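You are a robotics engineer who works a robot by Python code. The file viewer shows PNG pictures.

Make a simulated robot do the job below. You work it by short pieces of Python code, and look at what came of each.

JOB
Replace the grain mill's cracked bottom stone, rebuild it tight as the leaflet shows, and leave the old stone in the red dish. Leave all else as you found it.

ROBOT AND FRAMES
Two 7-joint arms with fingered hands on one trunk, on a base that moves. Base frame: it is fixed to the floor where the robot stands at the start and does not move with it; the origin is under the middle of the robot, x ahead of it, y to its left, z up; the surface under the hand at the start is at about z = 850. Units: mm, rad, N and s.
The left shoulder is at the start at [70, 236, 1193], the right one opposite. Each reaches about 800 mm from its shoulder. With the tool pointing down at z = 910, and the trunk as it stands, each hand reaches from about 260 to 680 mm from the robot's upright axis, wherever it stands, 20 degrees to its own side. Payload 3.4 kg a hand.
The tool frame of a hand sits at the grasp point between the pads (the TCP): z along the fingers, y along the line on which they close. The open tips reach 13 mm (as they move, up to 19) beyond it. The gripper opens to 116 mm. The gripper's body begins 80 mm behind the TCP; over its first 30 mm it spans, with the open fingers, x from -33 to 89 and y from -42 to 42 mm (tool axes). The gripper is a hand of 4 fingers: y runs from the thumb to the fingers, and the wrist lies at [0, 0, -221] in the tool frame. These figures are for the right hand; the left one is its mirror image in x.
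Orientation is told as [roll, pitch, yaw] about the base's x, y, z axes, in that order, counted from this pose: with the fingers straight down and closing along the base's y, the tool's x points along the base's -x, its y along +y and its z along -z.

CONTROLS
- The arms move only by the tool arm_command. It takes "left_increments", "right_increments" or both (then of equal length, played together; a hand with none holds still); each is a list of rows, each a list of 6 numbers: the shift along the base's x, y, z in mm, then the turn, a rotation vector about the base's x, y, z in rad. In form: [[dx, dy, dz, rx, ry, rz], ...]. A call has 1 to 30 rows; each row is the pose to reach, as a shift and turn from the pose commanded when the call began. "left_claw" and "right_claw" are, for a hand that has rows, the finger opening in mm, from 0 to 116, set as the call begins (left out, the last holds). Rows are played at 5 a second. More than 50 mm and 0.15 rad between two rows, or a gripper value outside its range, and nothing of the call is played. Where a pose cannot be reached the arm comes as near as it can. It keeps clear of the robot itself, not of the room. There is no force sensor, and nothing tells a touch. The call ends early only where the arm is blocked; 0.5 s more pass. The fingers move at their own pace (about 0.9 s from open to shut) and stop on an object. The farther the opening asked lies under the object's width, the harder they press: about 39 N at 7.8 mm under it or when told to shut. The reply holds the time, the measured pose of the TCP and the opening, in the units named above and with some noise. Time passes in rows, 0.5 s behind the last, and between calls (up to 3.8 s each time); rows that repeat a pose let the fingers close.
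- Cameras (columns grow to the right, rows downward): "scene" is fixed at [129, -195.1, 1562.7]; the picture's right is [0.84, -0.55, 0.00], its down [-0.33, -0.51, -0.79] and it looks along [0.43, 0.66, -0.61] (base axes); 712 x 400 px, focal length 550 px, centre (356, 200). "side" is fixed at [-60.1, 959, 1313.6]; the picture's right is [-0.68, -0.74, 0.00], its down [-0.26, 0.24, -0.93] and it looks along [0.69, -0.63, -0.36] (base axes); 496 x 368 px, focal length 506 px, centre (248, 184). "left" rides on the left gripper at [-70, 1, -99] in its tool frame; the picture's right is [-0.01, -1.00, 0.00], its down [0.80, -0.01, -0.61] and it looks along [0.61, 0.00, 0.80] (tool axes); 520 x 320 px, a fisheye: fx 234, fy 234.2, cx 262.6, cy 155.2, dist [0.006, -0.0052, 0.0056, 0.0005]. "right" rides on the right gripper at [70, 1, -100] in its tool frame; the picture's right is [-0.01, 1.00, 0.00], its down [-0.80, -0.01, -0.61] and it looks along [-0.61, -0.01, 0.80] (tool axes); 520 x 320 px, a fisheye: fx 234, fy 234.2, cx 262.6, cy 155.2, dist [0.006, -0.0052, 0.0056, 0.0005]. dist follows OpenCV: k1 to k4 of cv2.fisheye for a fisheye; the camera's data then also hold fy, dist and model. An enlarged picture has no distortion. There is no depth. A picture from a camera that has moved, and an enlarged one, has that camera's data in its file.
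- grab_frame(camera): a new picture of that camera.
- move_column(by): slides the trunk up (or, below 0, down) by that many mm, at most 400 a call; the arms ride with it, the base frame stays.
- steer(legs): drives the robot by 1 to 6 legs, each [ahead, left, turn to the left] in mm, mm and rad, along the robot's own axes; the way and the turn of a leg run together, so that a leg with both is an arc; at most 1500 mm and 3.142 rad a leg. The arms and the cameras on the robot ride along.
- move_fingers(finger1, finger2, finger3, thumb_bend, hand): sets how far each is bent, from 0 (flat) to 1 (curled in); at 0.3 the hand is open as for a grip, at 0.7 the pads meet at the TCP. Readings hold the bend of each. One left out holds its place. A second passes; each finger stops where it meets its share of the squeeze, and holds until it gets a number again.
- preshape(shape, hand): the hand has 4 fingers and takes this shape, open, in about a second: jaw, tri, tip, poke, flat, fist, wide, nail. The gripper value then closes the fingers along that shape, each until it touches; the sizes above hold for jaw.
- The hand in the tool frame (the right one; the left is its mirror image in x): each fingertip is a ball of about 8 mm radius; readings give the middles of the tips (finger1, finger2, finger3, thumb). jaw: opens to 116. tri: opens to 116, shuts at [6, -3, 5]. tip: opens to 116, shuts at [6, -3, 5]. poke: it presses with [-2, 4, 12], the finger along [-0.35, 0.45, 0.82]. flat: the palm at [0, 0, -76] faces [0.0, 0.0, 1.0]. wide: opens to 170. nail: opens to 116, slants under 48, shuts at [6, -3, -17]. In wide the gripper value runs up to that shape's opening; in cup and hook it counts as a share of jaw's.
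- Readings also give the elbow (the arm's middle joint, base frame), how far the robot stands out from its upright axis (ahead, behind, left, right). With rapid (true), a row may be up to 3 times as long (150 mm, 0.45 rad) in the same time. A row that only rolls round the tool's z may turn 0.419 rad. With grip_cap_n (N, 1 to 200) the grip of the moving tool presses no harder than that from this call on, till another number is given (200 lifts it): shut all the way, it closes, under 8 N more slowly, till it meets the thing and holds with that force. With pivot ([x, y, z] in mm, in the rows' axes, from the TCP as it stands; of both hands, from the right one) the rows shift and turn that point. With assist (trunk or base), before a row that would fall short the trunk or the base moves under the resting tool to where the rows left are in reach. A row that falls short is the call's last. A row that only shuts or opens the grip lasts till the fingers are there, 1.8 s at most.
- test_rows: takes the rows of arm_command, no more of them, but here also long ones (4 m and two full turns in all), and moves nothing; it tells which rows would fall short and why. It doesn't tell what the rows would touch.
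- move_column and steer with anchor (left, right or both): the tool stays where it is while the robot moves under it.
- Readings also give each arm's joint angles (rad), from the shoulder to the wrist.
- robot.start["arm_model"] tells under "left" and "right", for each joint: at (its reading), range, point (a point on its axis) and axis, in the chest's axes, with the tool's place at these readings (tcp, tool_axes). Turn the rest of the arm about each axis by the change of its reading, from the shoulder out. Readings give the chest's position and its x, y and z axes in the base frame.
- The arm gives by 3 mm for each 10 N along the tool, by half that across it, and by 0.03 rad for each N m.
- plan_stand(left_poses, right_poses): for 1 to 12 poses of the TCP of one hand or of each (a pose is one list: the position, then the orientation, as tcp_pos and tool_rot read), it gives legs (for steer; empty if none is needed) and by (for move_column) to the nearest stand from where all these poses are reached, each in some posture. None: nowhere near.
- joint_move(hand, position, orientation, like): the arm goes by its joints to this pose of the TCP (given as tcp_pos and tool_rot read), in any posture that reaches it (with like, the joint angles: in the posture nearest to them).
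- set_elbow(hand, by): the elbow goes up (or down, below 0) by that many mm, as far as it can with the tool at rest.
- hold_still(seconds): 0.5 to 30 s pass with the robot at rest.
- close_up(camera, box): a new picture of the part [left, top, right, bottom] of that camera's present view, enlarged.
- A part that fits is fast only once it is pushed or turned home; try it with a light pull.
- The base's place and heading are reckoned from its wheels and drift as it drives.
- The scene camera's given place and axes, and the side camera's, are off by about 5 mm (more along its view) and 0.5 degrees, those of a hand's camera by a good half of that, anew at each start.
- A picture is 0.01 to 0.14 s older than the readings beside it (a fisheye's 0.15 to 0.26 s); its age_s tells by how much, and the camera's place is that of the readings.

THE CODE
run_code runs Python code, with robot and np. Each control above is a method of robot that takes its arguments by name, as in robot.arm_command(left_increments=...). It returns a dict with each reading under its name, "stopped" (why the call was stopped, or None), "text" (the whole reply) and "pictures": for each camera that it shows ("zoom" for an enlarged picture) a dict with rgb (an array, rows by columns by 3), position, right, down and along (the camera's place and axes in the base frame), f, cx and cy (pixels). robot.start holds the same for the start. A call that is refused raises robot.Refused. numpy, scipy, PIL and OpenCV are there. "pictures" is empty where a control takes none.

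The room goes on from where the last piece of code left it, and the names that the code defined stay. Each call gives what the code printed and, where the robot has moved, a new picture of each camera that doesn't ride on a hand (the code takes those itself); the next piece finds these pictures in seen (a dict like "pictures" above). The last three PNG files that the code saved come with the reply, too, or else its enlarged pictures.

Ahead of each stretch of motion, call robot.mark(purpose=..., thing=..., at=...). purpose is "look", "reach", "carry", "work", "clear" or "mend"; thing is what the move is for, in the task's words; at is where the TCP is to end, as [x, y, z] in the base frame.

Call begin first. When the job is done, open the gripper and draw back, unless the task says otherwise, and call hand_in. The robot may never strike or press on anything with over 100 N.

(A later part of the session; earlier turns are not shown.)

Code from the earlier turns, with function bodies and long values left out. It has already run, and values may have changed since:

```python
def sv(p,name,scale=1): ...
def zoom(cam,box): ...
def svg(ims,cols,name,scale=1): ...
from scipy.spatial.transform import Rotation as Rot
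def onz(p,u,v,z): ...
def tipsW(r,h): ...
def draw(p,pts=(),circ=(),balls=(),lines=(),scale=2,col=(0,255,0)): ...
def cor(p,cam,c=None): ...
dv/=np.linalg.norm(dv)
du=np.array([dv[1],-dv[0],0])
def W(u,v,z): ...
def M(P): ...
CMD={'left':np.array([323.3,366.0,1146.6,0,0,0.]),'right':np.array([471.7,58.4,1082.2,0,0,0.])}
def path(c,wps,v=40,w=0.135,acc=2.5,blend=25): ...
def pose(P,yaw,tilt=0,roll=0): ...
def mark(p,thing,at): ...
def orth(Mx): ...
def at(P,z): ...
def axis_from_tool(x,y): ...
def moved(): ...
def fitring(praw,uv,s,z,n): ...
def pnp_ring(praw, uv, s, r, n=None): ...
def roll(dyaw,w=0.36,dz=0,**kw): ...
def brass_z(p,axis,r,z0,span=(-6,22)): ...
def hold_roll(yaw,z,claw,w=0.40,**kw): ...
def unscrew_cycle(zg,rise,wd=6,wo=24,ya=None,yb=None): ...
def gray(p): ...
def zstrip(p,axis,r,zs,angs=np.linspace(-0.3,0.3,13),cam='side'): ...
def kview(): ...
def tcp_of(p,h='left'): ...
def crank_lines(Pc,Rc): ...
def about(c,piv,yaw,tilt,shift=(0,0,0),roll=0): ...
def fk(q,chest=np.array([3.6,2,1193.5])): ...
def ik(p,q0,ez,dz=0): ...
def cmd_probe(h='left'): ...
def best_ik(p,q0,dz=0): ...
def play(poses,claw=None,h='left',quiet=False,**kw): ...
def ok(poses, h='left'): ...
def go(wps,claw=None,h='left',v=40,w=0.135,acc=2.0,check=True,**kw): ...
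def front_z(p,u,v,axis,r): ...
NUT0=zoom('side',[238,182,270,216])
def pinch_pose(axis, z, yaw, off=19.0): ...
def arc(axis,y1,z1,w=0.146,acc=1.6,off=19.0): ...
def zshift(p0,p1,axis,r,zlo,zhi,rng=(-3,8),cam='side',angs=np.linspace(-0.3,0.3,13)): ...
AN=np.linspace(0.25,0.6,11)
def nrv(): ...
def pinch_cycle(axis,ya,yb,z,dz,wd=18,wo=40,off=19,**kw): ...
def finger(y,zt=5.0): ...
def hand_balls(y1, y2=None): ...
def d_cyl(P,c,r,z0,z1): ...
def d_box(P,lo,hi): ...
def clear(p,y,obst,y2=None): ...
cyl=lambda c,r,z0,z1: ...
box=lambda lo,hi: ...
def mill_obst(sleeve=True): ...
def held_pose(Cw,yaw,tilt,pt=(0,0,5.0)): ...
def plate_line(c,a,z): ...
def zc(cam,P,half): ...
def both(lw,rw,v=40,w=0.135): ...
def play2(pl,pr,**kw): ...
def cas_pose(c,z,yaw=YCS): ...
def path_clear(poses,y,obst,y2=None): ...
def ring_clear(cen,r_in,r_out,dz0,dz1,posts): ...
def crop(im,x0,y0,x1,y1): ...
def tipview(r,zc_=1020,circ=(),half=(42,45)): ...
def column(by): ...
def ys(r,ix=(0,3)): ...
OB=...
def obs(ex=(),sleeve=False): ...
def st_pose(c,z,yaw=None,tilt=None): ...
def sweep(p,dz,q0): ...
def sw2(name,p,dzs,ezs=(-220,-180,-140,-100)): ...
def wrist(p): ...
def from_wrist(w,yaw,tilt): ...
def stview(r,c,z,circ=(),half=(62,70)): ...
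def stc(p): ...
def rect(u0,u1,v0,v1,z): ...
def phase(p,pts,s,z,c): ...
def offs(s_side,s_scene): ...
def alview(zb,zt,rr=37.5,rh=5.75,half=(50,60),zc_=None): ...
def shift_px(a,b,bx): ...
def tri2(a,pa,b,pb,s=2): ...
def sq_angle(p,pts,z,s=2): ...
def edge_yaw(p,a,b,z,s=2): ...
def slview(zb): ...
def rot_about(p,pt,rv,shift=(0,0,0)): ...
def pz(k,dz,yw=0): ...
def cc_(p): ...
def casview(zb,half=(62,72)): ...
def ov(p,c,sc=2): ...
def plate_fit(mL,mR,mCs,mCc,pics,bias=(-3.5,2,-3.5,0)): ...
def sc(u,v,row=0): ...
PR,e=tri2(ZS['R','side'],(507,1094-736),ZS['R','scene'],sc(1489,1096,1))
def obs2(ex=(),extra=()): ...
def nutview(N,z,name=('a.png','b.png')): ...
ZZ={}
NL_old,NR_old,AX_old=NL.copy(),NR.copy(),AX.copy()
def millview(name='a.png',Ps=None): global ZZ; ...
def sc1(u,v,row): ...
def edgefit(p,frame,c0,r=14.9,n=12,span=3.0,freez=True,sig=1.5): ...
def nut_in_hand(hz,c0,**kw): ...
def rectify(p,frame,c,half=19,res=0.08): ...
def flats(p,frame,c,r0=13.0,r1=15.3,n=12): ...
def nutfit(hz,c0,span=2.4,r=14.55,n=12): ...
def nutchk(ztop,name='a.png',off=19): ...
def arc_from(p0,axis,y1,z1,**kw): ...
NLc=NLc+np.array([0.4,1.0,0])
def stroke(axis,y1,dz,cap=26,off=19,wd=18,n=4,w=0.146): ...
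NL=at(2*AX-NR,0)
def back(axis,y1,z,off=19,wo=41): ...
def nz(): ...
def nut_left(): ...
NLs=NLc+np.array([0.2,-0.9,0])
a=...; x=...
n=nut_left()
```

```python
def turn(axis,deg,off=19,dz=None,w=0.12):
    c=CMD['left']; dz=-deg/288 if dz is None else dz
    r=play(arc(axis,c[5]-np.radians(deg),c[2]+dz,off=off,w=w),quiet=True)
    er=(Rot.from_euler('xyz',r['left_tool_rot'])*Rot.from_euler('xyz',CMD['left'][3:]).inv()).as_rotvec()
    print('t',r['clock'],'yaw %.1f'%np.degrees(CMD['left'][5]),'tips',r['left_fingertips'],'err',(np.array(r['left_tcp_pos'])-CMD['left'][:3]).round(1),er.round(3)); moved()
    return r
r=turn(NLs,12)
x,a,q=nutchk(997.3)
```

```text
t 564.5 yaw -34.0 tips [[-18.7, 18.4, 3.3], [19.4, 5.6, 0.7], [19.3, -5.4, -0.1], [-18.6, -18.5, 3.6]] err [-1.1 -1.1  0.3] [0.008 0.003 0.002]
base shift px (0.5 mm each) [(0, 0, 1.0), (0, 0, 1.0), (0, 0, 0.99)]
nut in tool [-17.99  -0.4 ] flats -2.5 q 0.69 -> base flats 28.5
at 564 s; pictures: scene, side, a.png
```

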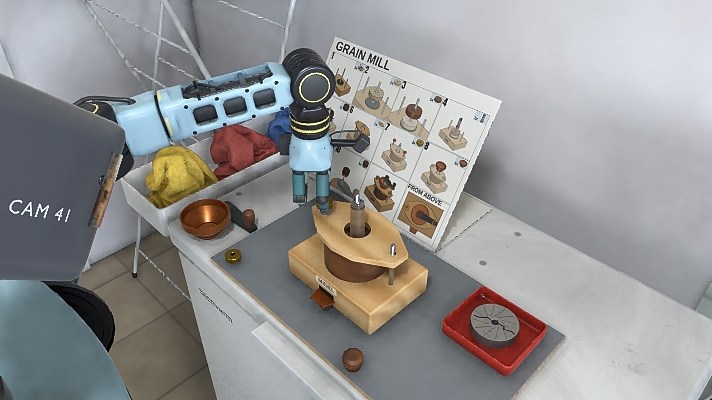

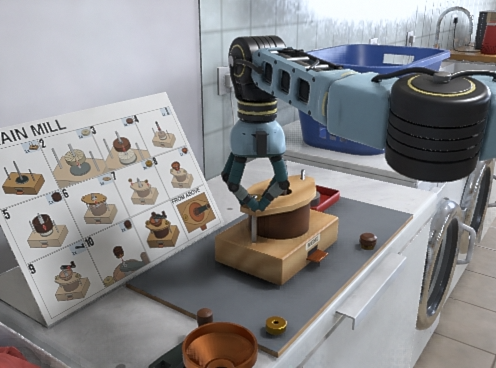

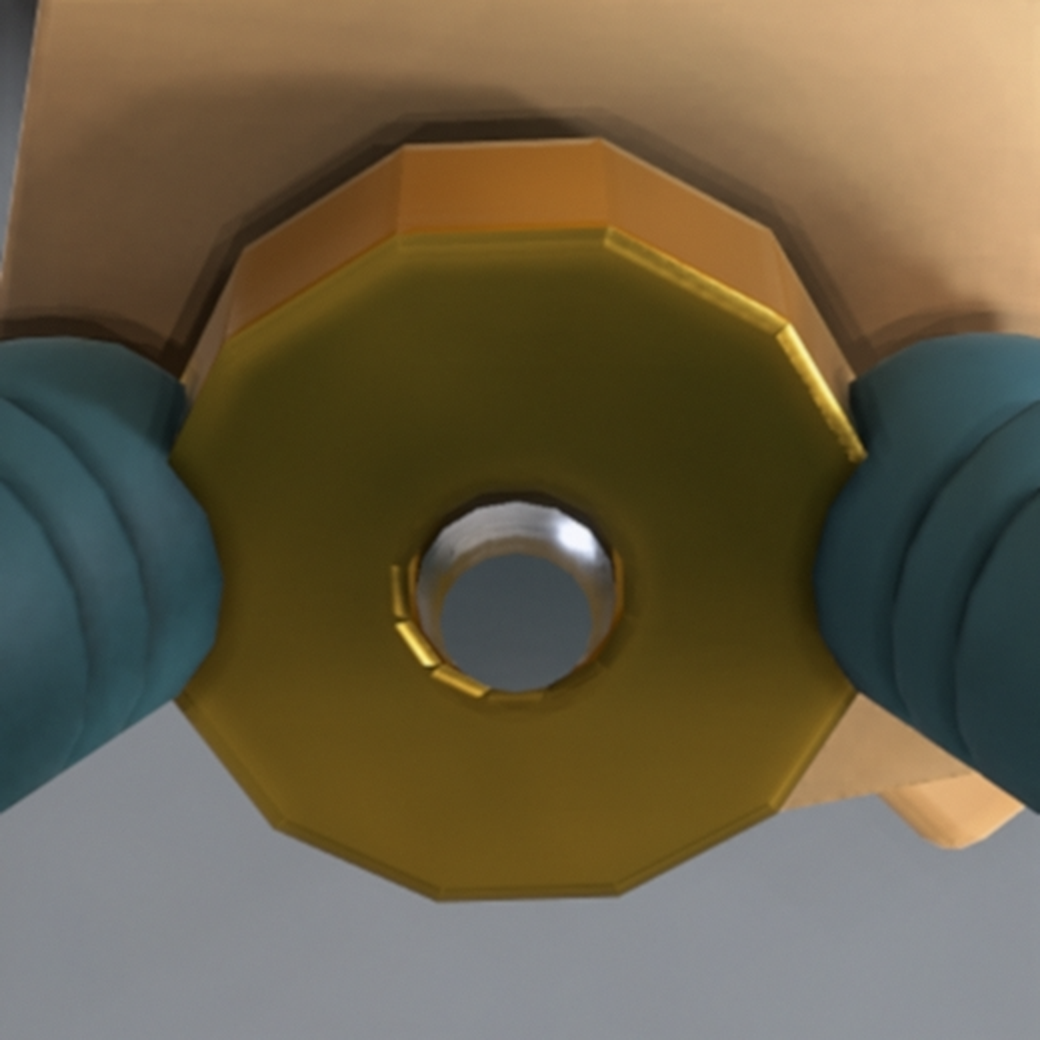

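```python
def tighten(axis,ztop,a0,off=19,steps=6,step=20,ymin=-184,lim=5):
    for k in range(steps):
        if np.degrees(CMD['left'][5])-step<ymin: print('end of range'); break
        r=turn(axis,step,off=off)
        x,a,q=nutchk(ztop,off=off)
        d=(a-a0+25)%30-25; print('   lag %.1f'%-d)
        if abs(d)>lim or abs(x[0]+off*0.98)>2.0 or a<-8: break
        a0=a
    return x,a
x,a=tighten(NLs,997.1,a,steps=5)
n=nut_left(); svg([NUT0['rgb'],n['rgb']],2,'b.png',2)
```

```text
t 565.8 yaw -54.0 tips [[-18.7, 18.4, 3.3], [19.4, 5.6, 0.7], [19.3, -5.4, -0.1], [-18.6, -18.5, 3.6]] err [-2.7 -0.8  0.3] [0.005 0.003 0.003]
base shift px (0.5 mm each) [(0, 0, 1.0), (0, 0, 1.0), (0, 4, 0.99)]
nut in tool [-17.92  -0.22] flats -2.5 q 0.79 -> base flats 8.5
   lag -0.0
t 567.2 yaw -74.0 tips [[-18.7, 18.4, 3.3], [19.4, 5.6, 0.7], [19.3, -5.4, -0.1], [-18.6, -18.5, 3.6]] err [-2.1 -0.6  0.2] [0.004 0.001 0.002]
base shift px (0.5 mm each) [(0, 0, 1.0), (0, 0, 1.0), (0, 0, 0.99)]
nut in tool [-18.35  -0.8 ] flats -2.8 q 0.74 -> base flats 18.8
   lag 0.2
t 568.8 yaw -94.0 tips [[-18.7, 18.4, 3.3], [19.4, 5.6, 0.7], [19.3, -5.4, -0.1], [-18.6, -18.5, 3.6]] err [-3.3 -2.6  0.2] [-0.    -0.002  0.002]
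base shift px (0.5 mm each) [(0, 0, 0.99), (0, 0, 1.0), (0, 0, 0.99)]
nut in tool [-18.25  -0.6 ] flats -1.9 q 0.71 -> base flats 27.9
   lag -0.9
t 570.3 yaw -114.0 tips [[-18.7, 18.4, 3.3], [19.4, 5.6, 0.7], [19.3, -5.4, -0.1], [-18.6, -18.5, 3.6]] err [-2.1 -2.5  0.3] [-0.003 -0.002 -0.002]
base shift px (0.5 mm each) [(0, 0, 0.99), (0, 0, 1.0), (0, 1, 0.99)]
nut in tool [-18.25  -0.42] flats -2.8 q 0.76 -> base flats 8.8
   lag 0.9
t 571.9 yaw -134.0 tips [[-18.7, 18.4, 3.3], [19.4, 5.6, 0.7], [19.3, -5.4, -0.1], [-18.6, -18.5, 3.6]] err [-1.5 -1.2  0.3] [-0.003 -0.004 -0.002]
base shift px (0.5 mm each) [(0, 0, 0.99), (0, 0, 1.0), (0, 2, 0.99)]
nut in tool [-18.69  -0.65] flats -3.2 q 0.72 -> base flats 19.2
   lag 0.4
stud (-0.05, 0.53) nut (-0.85, 0.69) left mm -0.80 deg -230
at 572 s; pictures: scene, side, a.png, b.png
```

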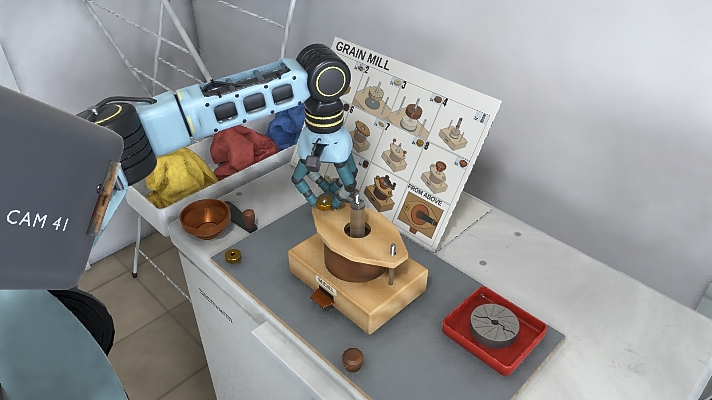

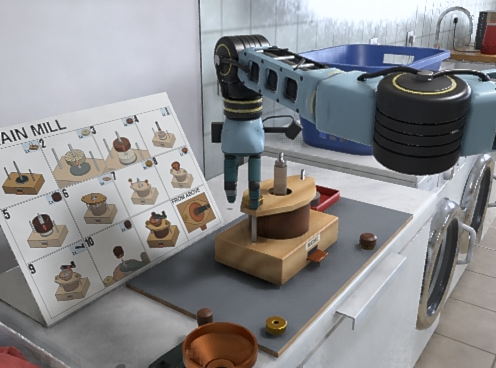

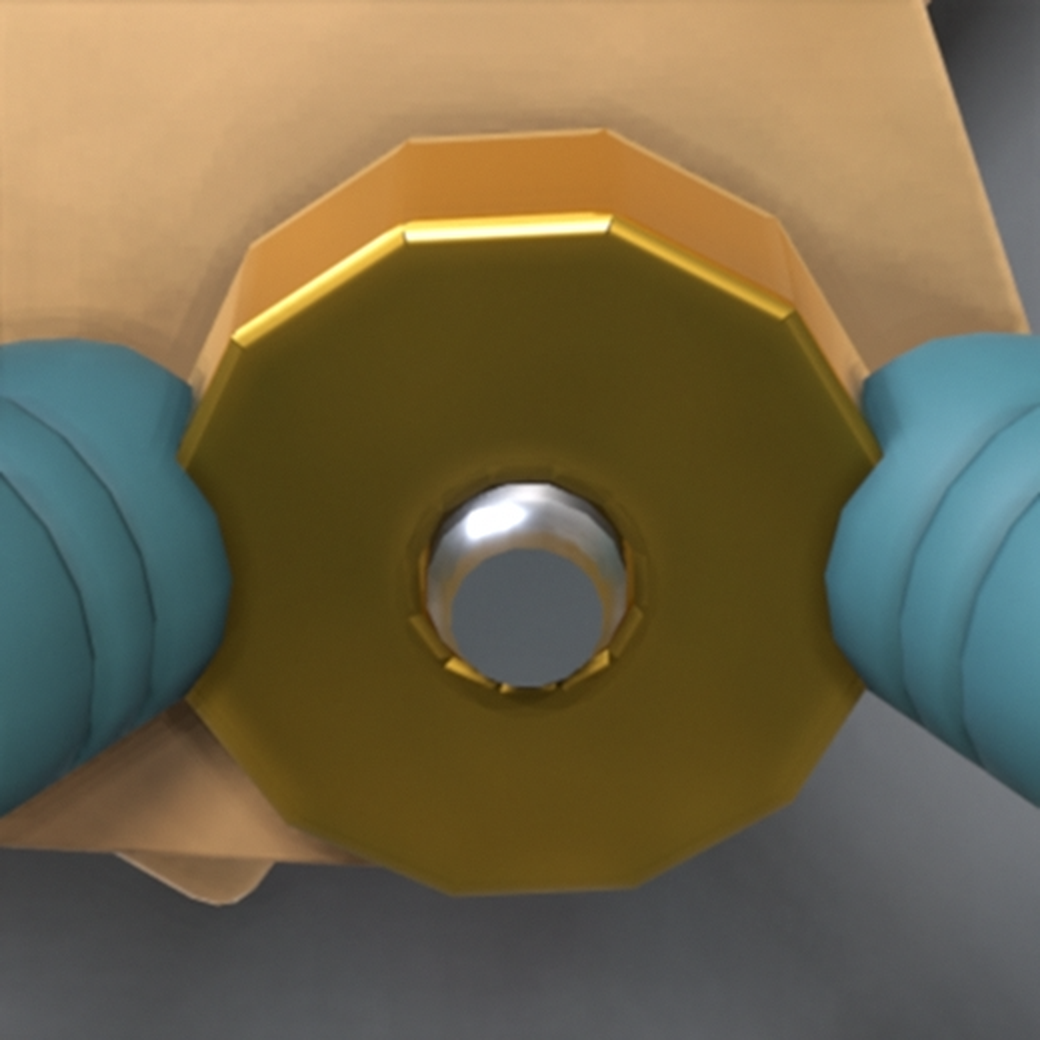

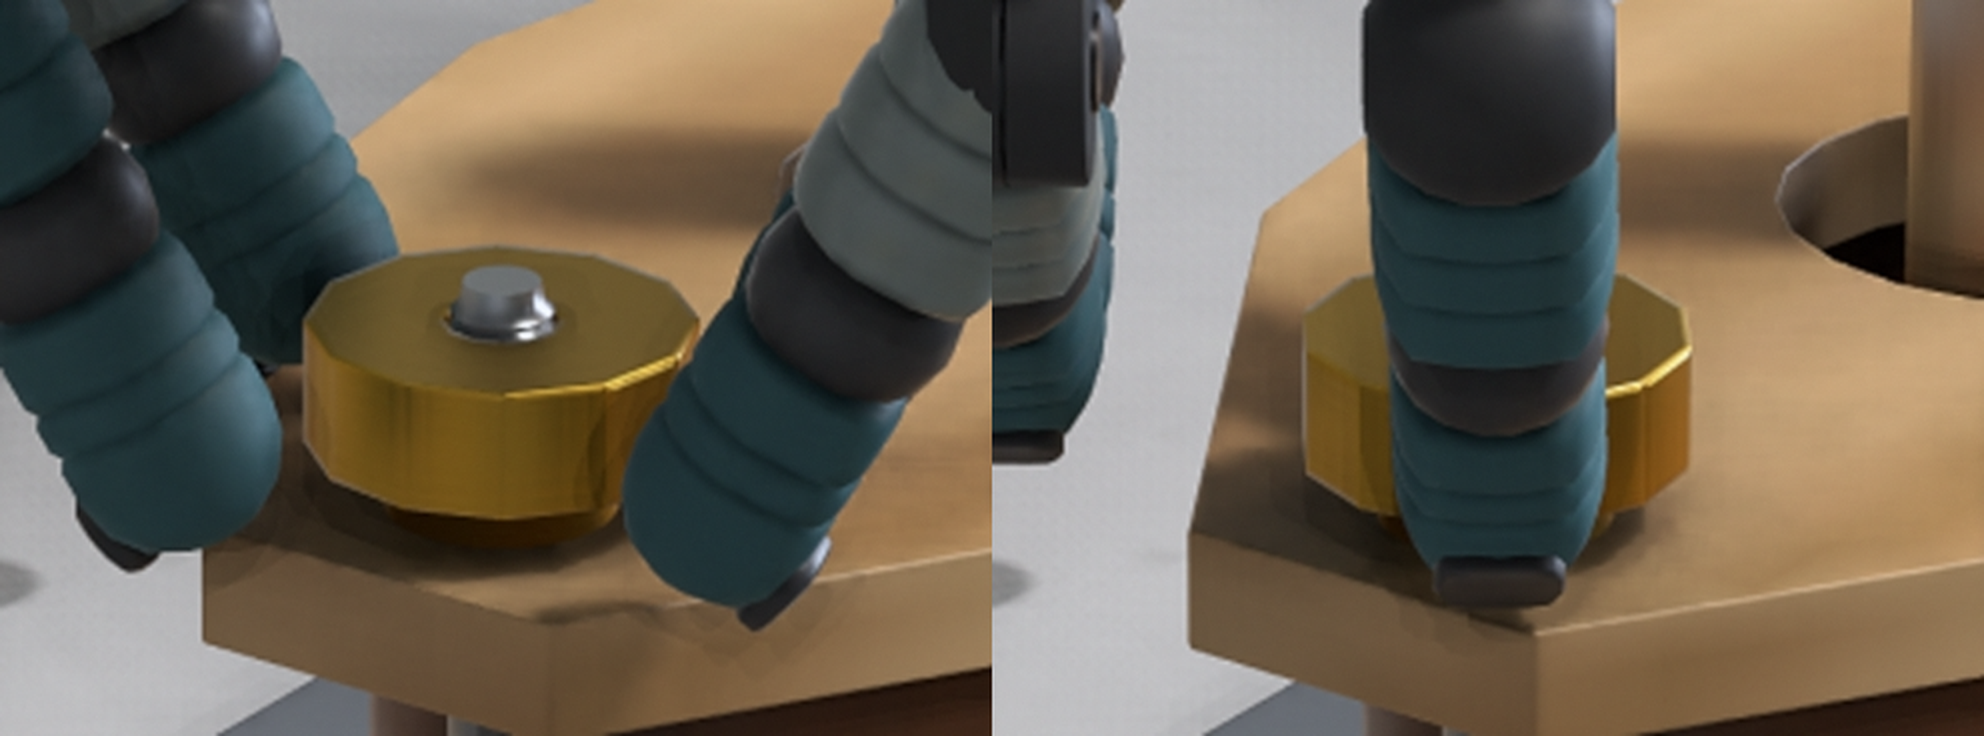

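```python
x,a=tighten(NLs,996.9,a,steps=3,step=16,lim=4)
n=nut_left(); svg([NUT0['rgb'],n['rgb']],2,'b.png',2)
```

```text
t 573.4 yaw -150.0 tips [[-18.7, 18.4, 3.3], [19.4, 5.6, 0.7], [19.3, -5.4, -0.1], [-18.9, -20.1, 4.3]] err [-2.4 -1.   0.4] [-0.001  0.003 -0.003]
base shift px (0.5 mm each) [(0, 0, 0.99), (0, 0, 1.0), (0, 3, 0.99)]
nut in tool [-18.69  -0.81] flats -2.8 q 0.75 -> base flats 2.8
   lag -0.4
t 574.8 yaw -166.0 tips [[-18.7, 18.4, 3.3], [19.4, 5.6, 0.7], [19.5, -5.8, 0.4], [-18.9, -20.1, 4.3]] err [-2.5 -1.6  0.8] [-0.004 -0.002 -0.001]
base shift px (0.5 mm each) [(0, 0, 0.98), (0, 0, 1.0), (0, 6, 0.98)]
nut in tool [-18.86  -0.87] flats -3.0 q 0.68 -> base flats 17.0
   lag 0.2
t 576.2 yaw -182.0 tips [[-18.7, 18.4, 3.3], [19.4, 5.6, 0.7], [19.5, -5.8, 0.4], [-18.9, -20.1, 4.3]] err [-3.  -0.3 -0. ] [-0.002  0.002 -0.003]
base shift px (0.5 mm each) [(0, 0, 0.97), (0, 0, 0.99), (0, 9, 0.98)]
nut in tool [-19.11  -0.45] flats -3.9 q 0.65 -> base flats 1.9
   lag 0.8
stud (-0.95, 0.34) nut (-1.0, 0.97) left mm -0.05 deg -14
at 576 s; pictures: scene, side, a.png, b.png
```

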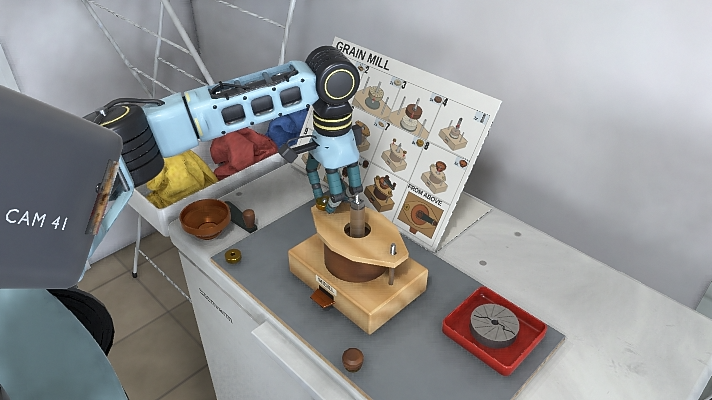

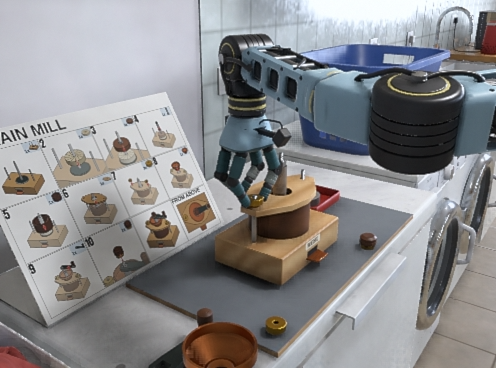

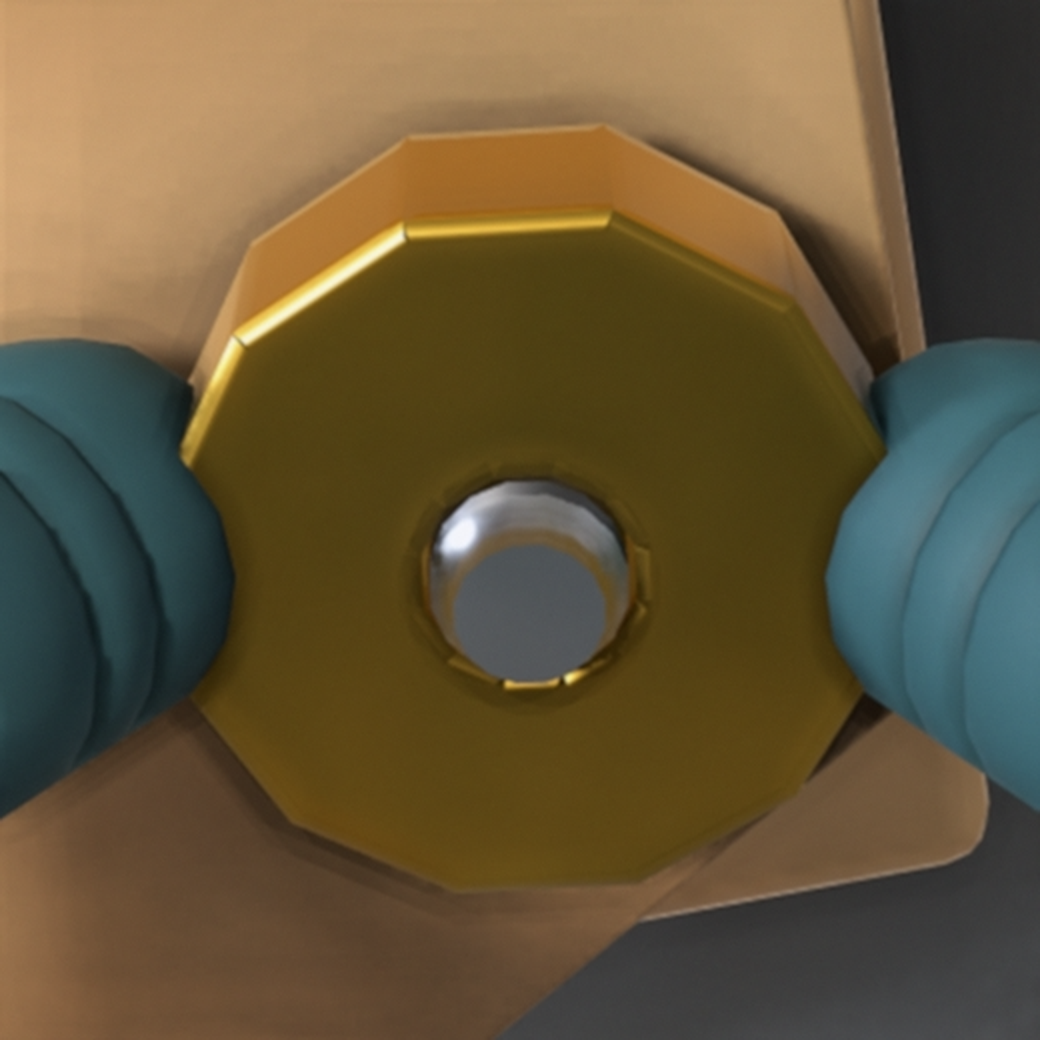

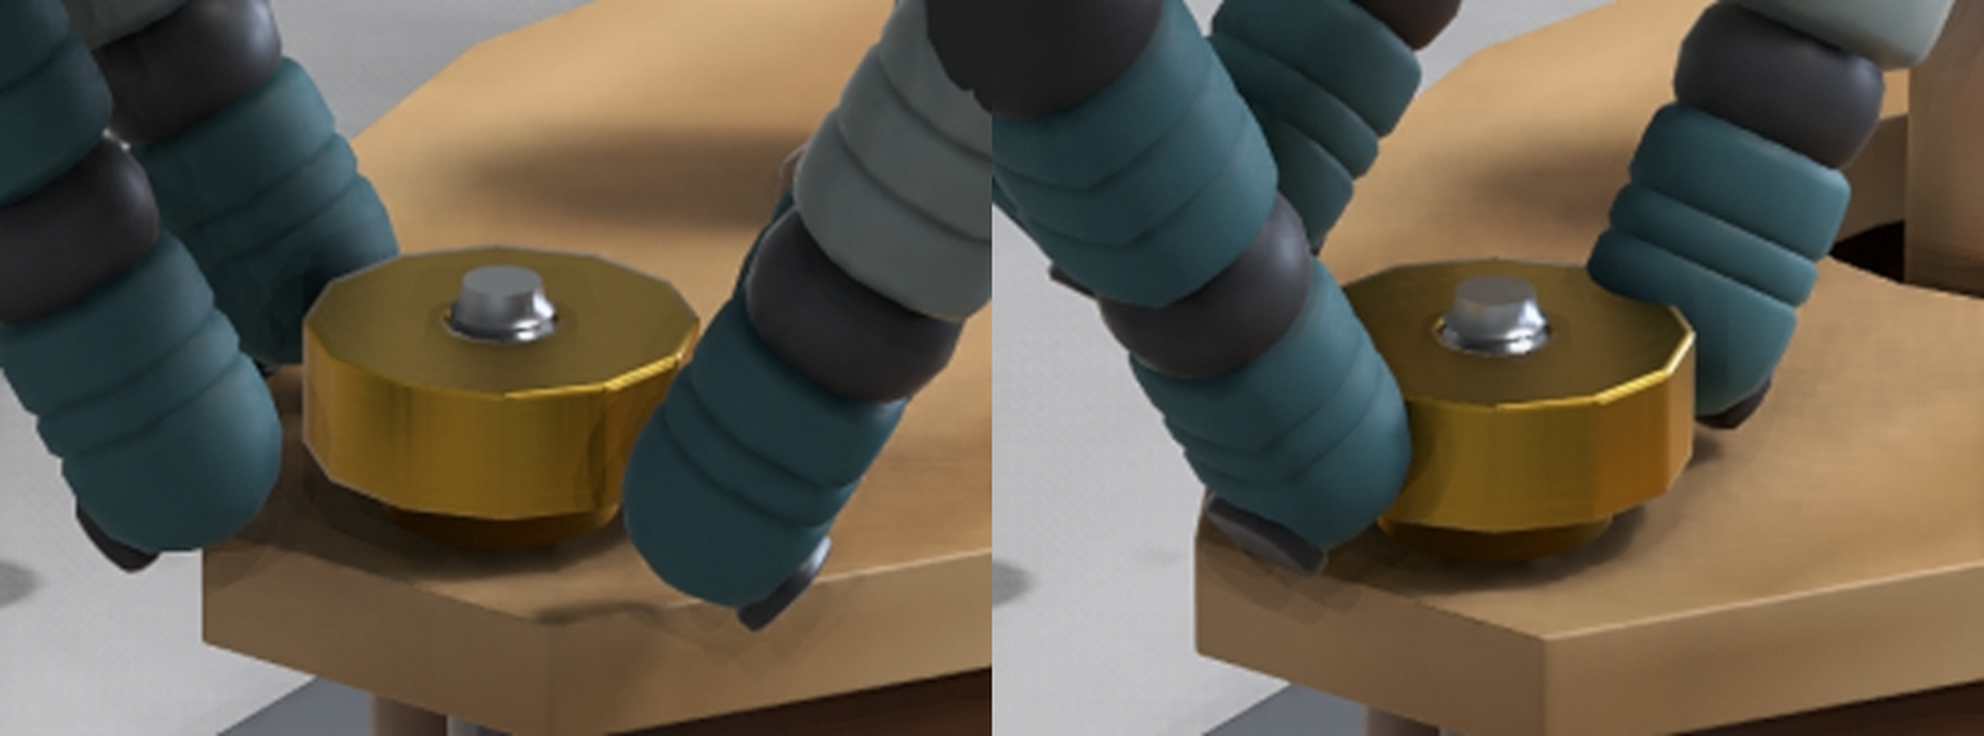

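```python
old=ZZ['R','side']; new=zc('side',at(NR_old,1000.1),12)
print(old['cx'],new['cx'],old['cy'],new['cy'])
svg([old['rgb'],new['rgb']],2,'a.png',2)
print(shift_px(old,new,[200,170,300,230]),shift_px(old,new,[320,290,480,365]), shift_px(old,new,[150,255,215,300]))
```

```text
-595.3 -595.3 414.0 414.0
(-2.25, 0.75, 0.99) (-5.75, -4.25, 0.98) (-8.0, -4.25, 0.97)
at 576 s; pictures: a.png
```

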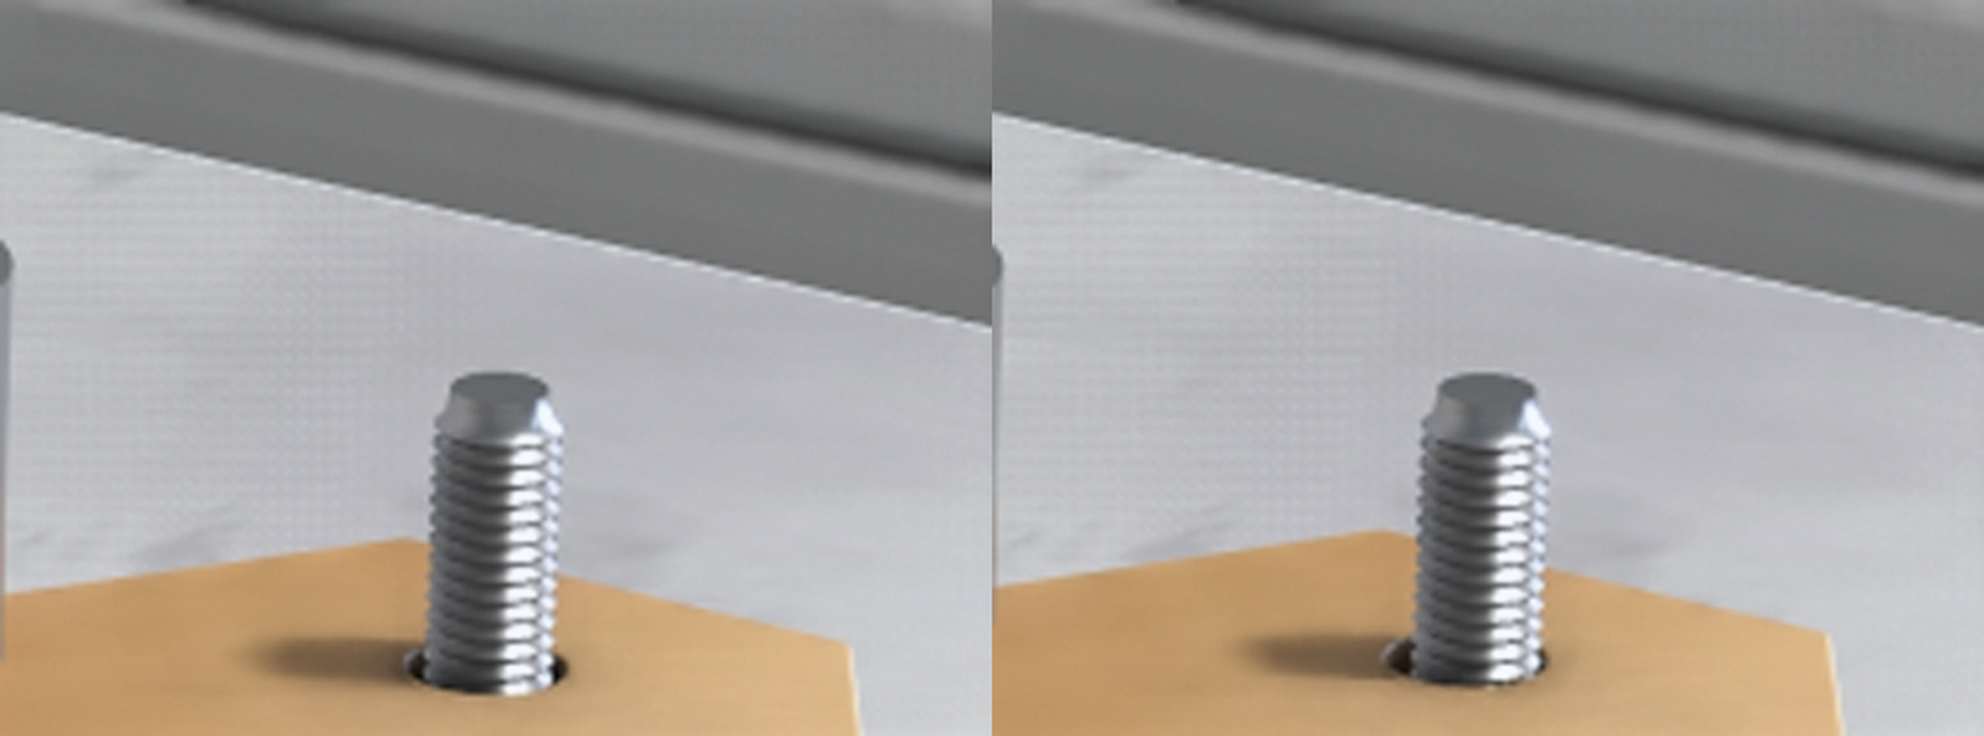

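```python
OB['nutL']=cyl(NL,15,982,997)
c=CMD['left'].copy()
yR=np.radians(16.0)
gR=pinch_pose(PR+np.array([3.0,2.6,0]),874.0,yR,-19)
a1=c.copy(); a1[2]=1022
a2=pose(W(-15,125,1035),-2.45)
a3=gR.copy(); a3[2]=960; a3[5]=0.0
a4=gR.copy(); a4[2]=897
pp=[c]+path(c,[(a1,15),a2,a3,(a4,30)],w=0.27,acc=2)
print(len(pp),ok(pp),path_clear(pp[1:],28.5,obs2())[:5])
for p in pp: print(M(p[:3]).round(0),p[5].round(2),end='; ')
print(clear(gR,29,obs2())[:4])
```

```text
19 True [(5.0, 'nutL', 'tip'), (5.1, 'plate', 'tip'), (8.1, 'sleeve', 'prox'), (12.7, 'nutR', 'tip'), (14.8, 'spindle', 'prox')]
[ 20.  73. 996.] -3.18; [  20.   73. 1000.] -3.18; [  20.   74. 1010.] -3.17; [  15.   80. 1021.] -3.08; [   4.   96. 1028.] -2.85; [  -8.  114. 1032.] -2.59; [ -19.  128. 1030.] -2.33; [ -28.  137. 1023.] -2.06; [ -38.  145. 1015.] -1.8; [ -47.  153. 1007.] -1.53; [-56. 161. 999.] -1.27; [-65. 169. 991.] -1.01; [-74. 177. 983.] -0.74; [-83. 186. 975.] -0.48; [-93. 194. 966.] -0.22; [-99. 199. 951.] 0.0; [-100.  200.  925.] 0.15; [-100.  200.  904.] 0.25; [-100.  200.  897.] 0.28; [(2.0, 'mat', 'tip'), (4.6, 'nutR', 'tip'), (6.2, 'hopper', 'mid'), (24.9, 'handle', 'mid')]
at 576 s; pictures: scene, side
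```

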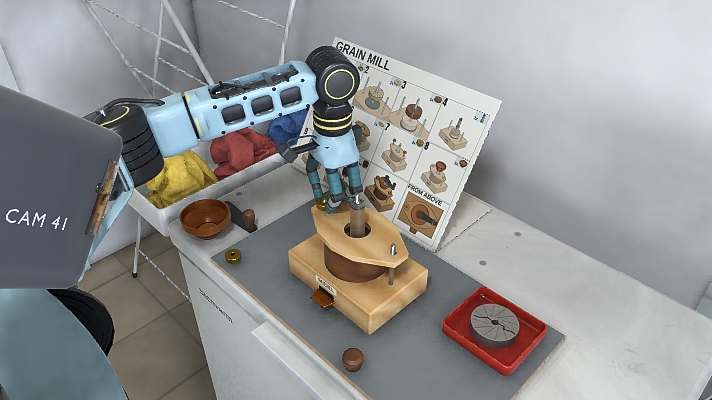

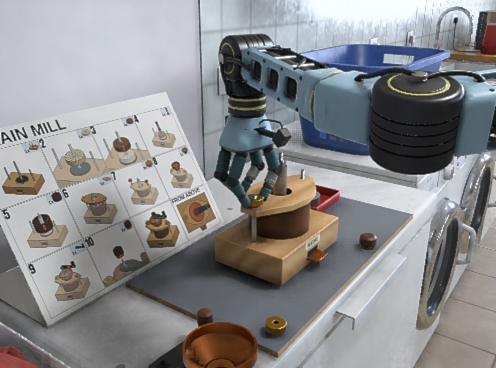

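```python
mark('clear','brass nut',pp[3])
mark('reach','second brass nut',gR)
r=play(pp,claw=40,rapid=True)
hz=zoom('left',[225,110,301,186])
x,a,q=nutfit(hz,(19,0,CMD['left'][2]+1.5-875.2),span=3.5); print(x,a,q); sv(hz,'a.png',2)
yv=np.array([-np.sin(yR),np.cos(yR),0])
bl=[(at(PR+28*yv,893),8),(at(PR-28*yv,893),8)]
sv({'rgb':draw(zc('side',at(PR,885),35),balls=bl,circ=[(PR,14.9)])},'b.png'); sv({'rgb':draw(zc('scene',at(PR,885),40),balls=bl,circ=[(PR,14.9)])},'c.png')
```

```text
t 581.4 M [-100.8  199.9  899. ] yaw 0.279 err [-0.5 -0.5  2. ] [-0.001  0.006 -0.004] w 41.4 stop None
   j [0.894, 1.655, -1.223, 1.649, 1.599, -1.244, 1.848] tips [[-19.1, 27.6, 3.8], [19.1, 28.0, 3.8], [18.2, -28.7, 3.8], [-19.0, -29.0, 3.0]]
[17.1 -3.1] 0.6728758 0.80109143
at 581 s; pictures: scene, side, a.png, b.png, c.png
```

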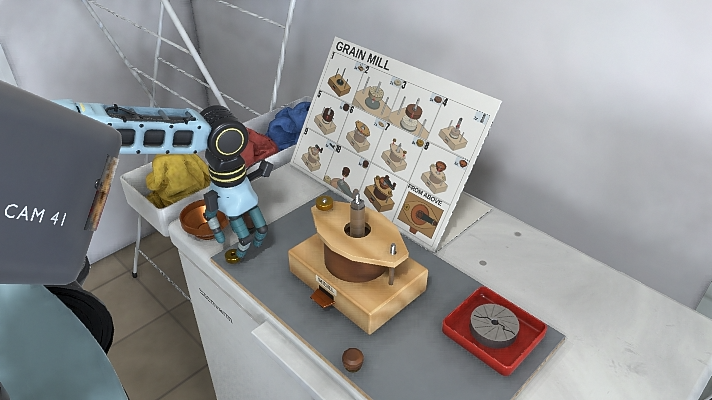

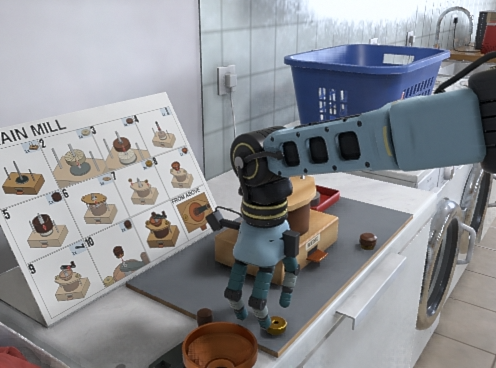

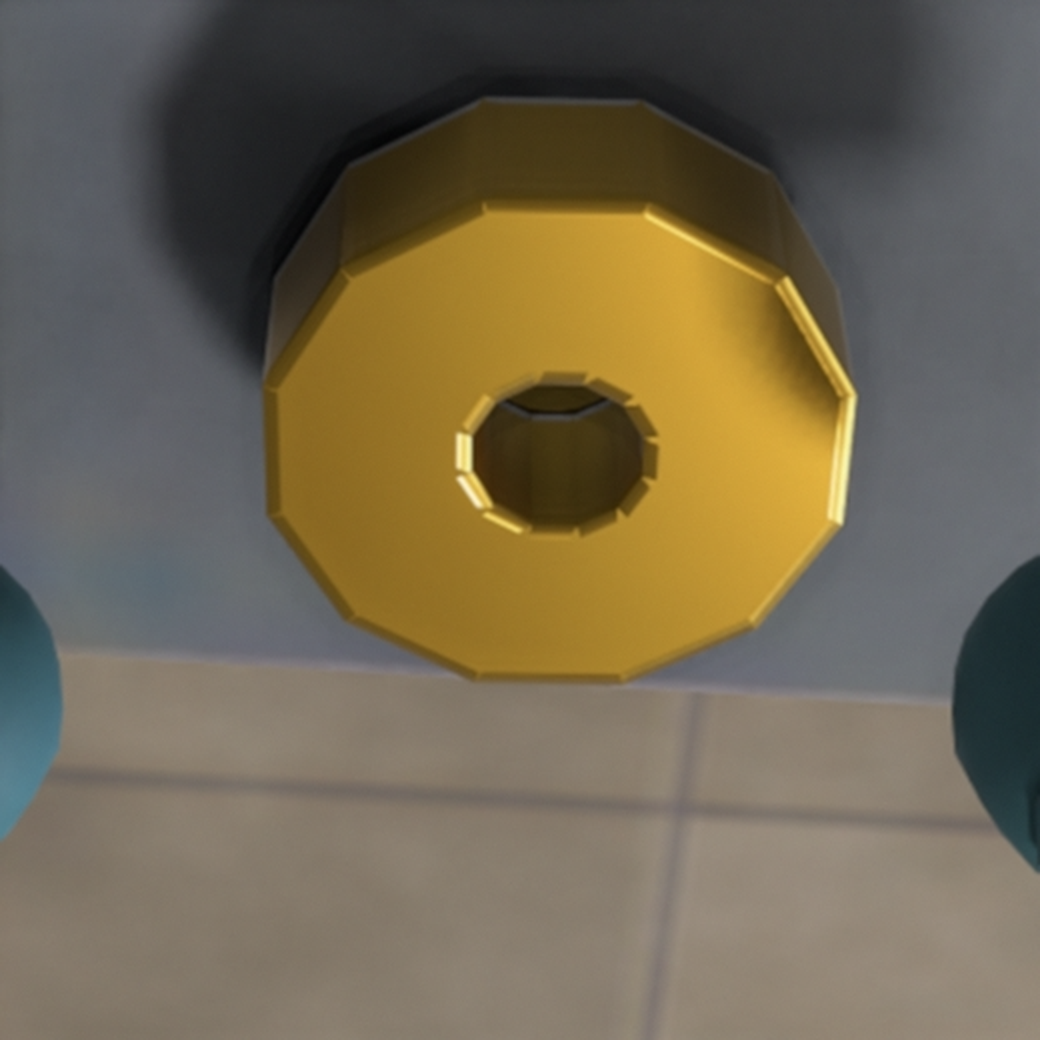

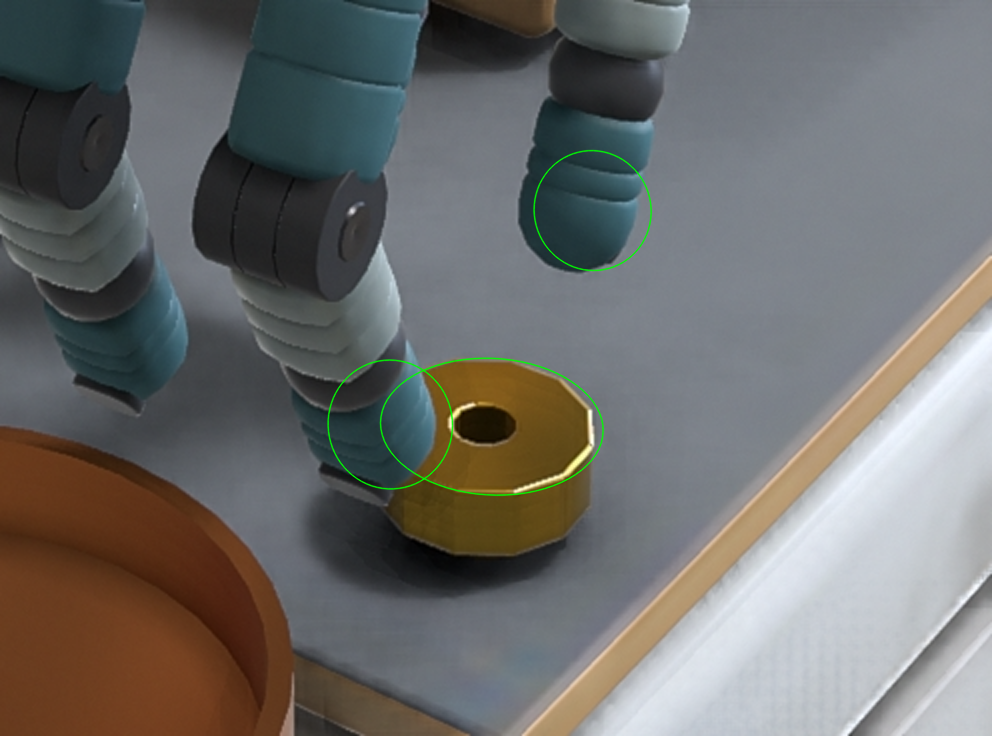

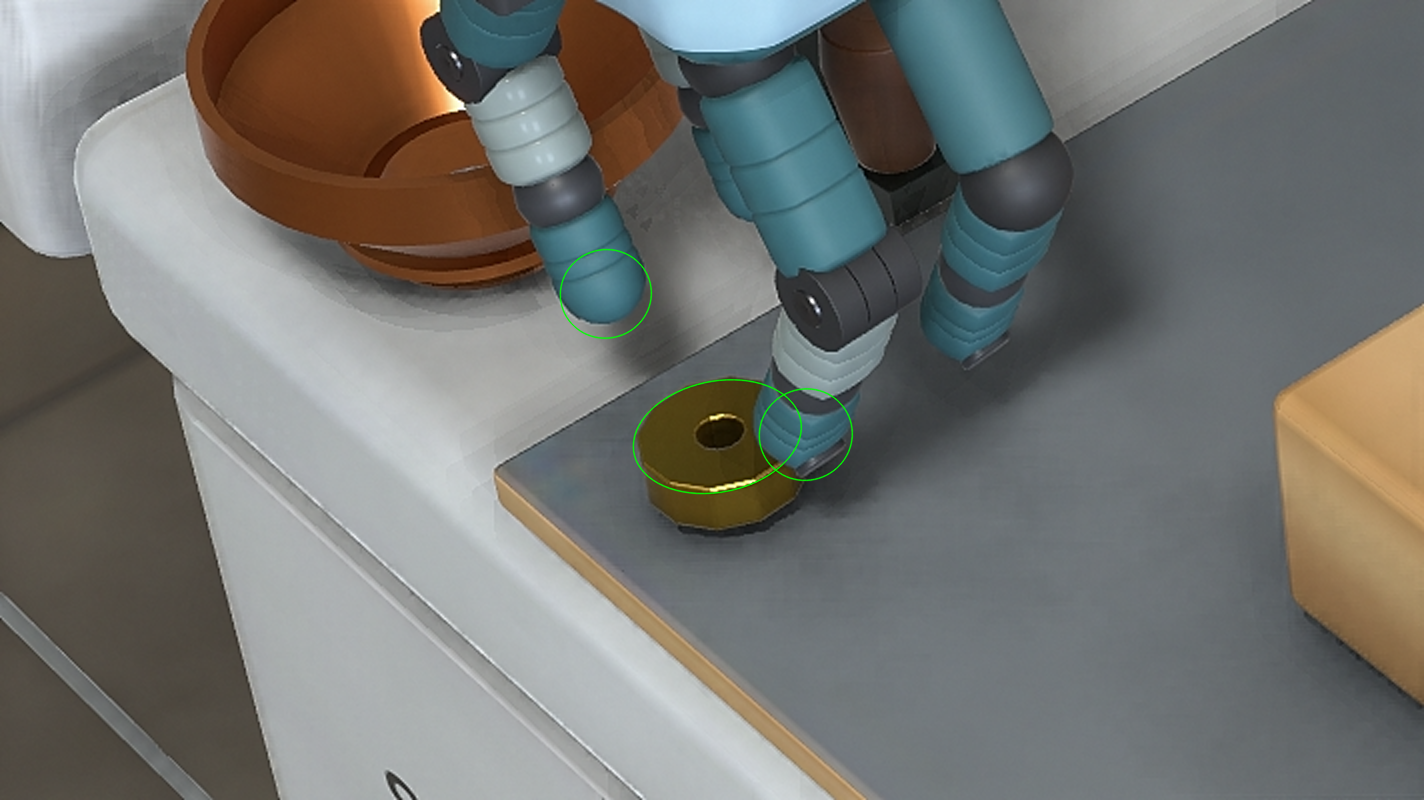

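```python
Pn,Rn=tcp_of(hz); hc=cor(hz,'left')
q=onz(hc,558/2,454/2,875.2); print(M(q),(Rn.T@(q-Pn)).round(1),M(Pn))
a_=zc('side',at(PR,885),35); b_=zc('scene',at(PR,885),40)
PR2,e=tri2(a_,(484,424),b_,(720,431)); print(M(PR2),e)
uv=[(484,202),(648,203),(783,277),(857,393),(843,524),(756,628),(624,684),(474,681),(350,620),(268,517),(264,388),(341,271)]
for z_ in (873,875.2,877): fitring(hz,uv,2,z_,12)
T=tipsW(r,'left'); print(M((T[1]+T[2])/2))
print(tri2(a_,(577,212),b_,(800,425))[0].round(1), M(tri2(a_,(577,212),b_,(800,425))[0]))
```

```text
[-120.624  196.627  875.2  ] [16.7 -2.8 22.7] [-103.952  200.384  897.813]
[-121.667  197.736  875.457] 0.09772192500911454
M [-122.3  196.4  873. ] r 14.92 0.07 ang 0.4 tool [18.4 -2.9 24.9]
M [-120.7  196.6  875.2] r 14.67 0.09 ang 0.4 tool [16.8 -2.8 22.7]
M [-119.5  196.7  877. ] r 14.44 0.09 ang 0.4 tool [15.6 -2.8 20.9]
[-119.39   198.424  895.312]
[355.4 508.2 893.5] [-120.026  171.654  893.528]
at 581 s; pictures: 1014_zoom.png, 1015_zoom.png
```

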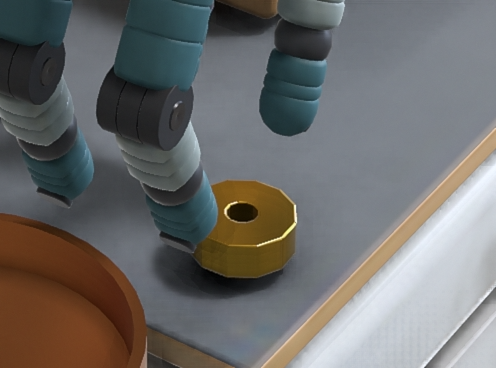

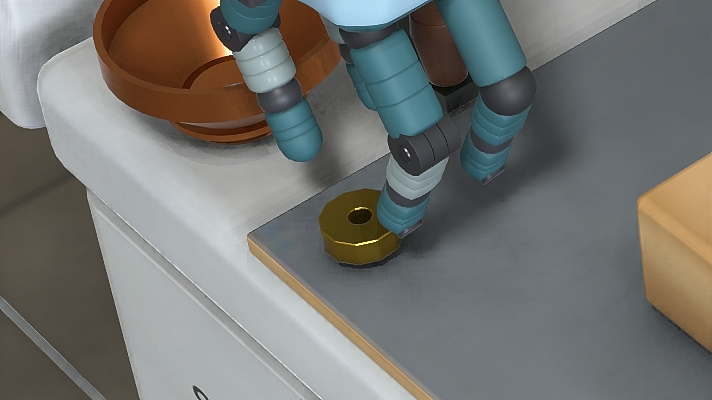

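```python
g=CMD['left'].copy(); g[:3]+=1.7*du-2.0*dv; g[2]-=23.3
r=go([(g,13)])
hz=zoom('left',[225,135,301,205])
x,a,q=nutfit(hz,(19,0,0),span=3.5); print(x,a,q); sv(hz,'a.png',2)
PR=PR2
bl=[(at(PR+28.4*yv,871),8),(at(PR-28.4*yv,871),8)]
sv({'rgb':draw(zc('side',at(PR,875),25),balls=bl,circ=[(PR,14.9)])},'b.png'); sv({'rgb':draw(zc('scene',at(PR,875),30),balls=bl,circ=[(PR,14.9)])},'c.png')
```

```text
t 582.6 M [-98.4 199.3 873.8] yaw 0.279 err [-0.2  1.   0.1] [ 0.     0.006 -0.004] w 41.4 stop None
   j [0.864, 1.613, -1.246, 1.614, 1.581, -1.194, 1.854] tips [[-19.1, 27.6, 3.8], [19.1, 28.0, 3.8], [18.2, -28.7, 3.8], [-19.0, -29.0, 3.0]]
[19.717 -1.26 ] 0.5103032 0.8568359
at 583 s; pictures: scene, side, a.png, b.png, c.png
```

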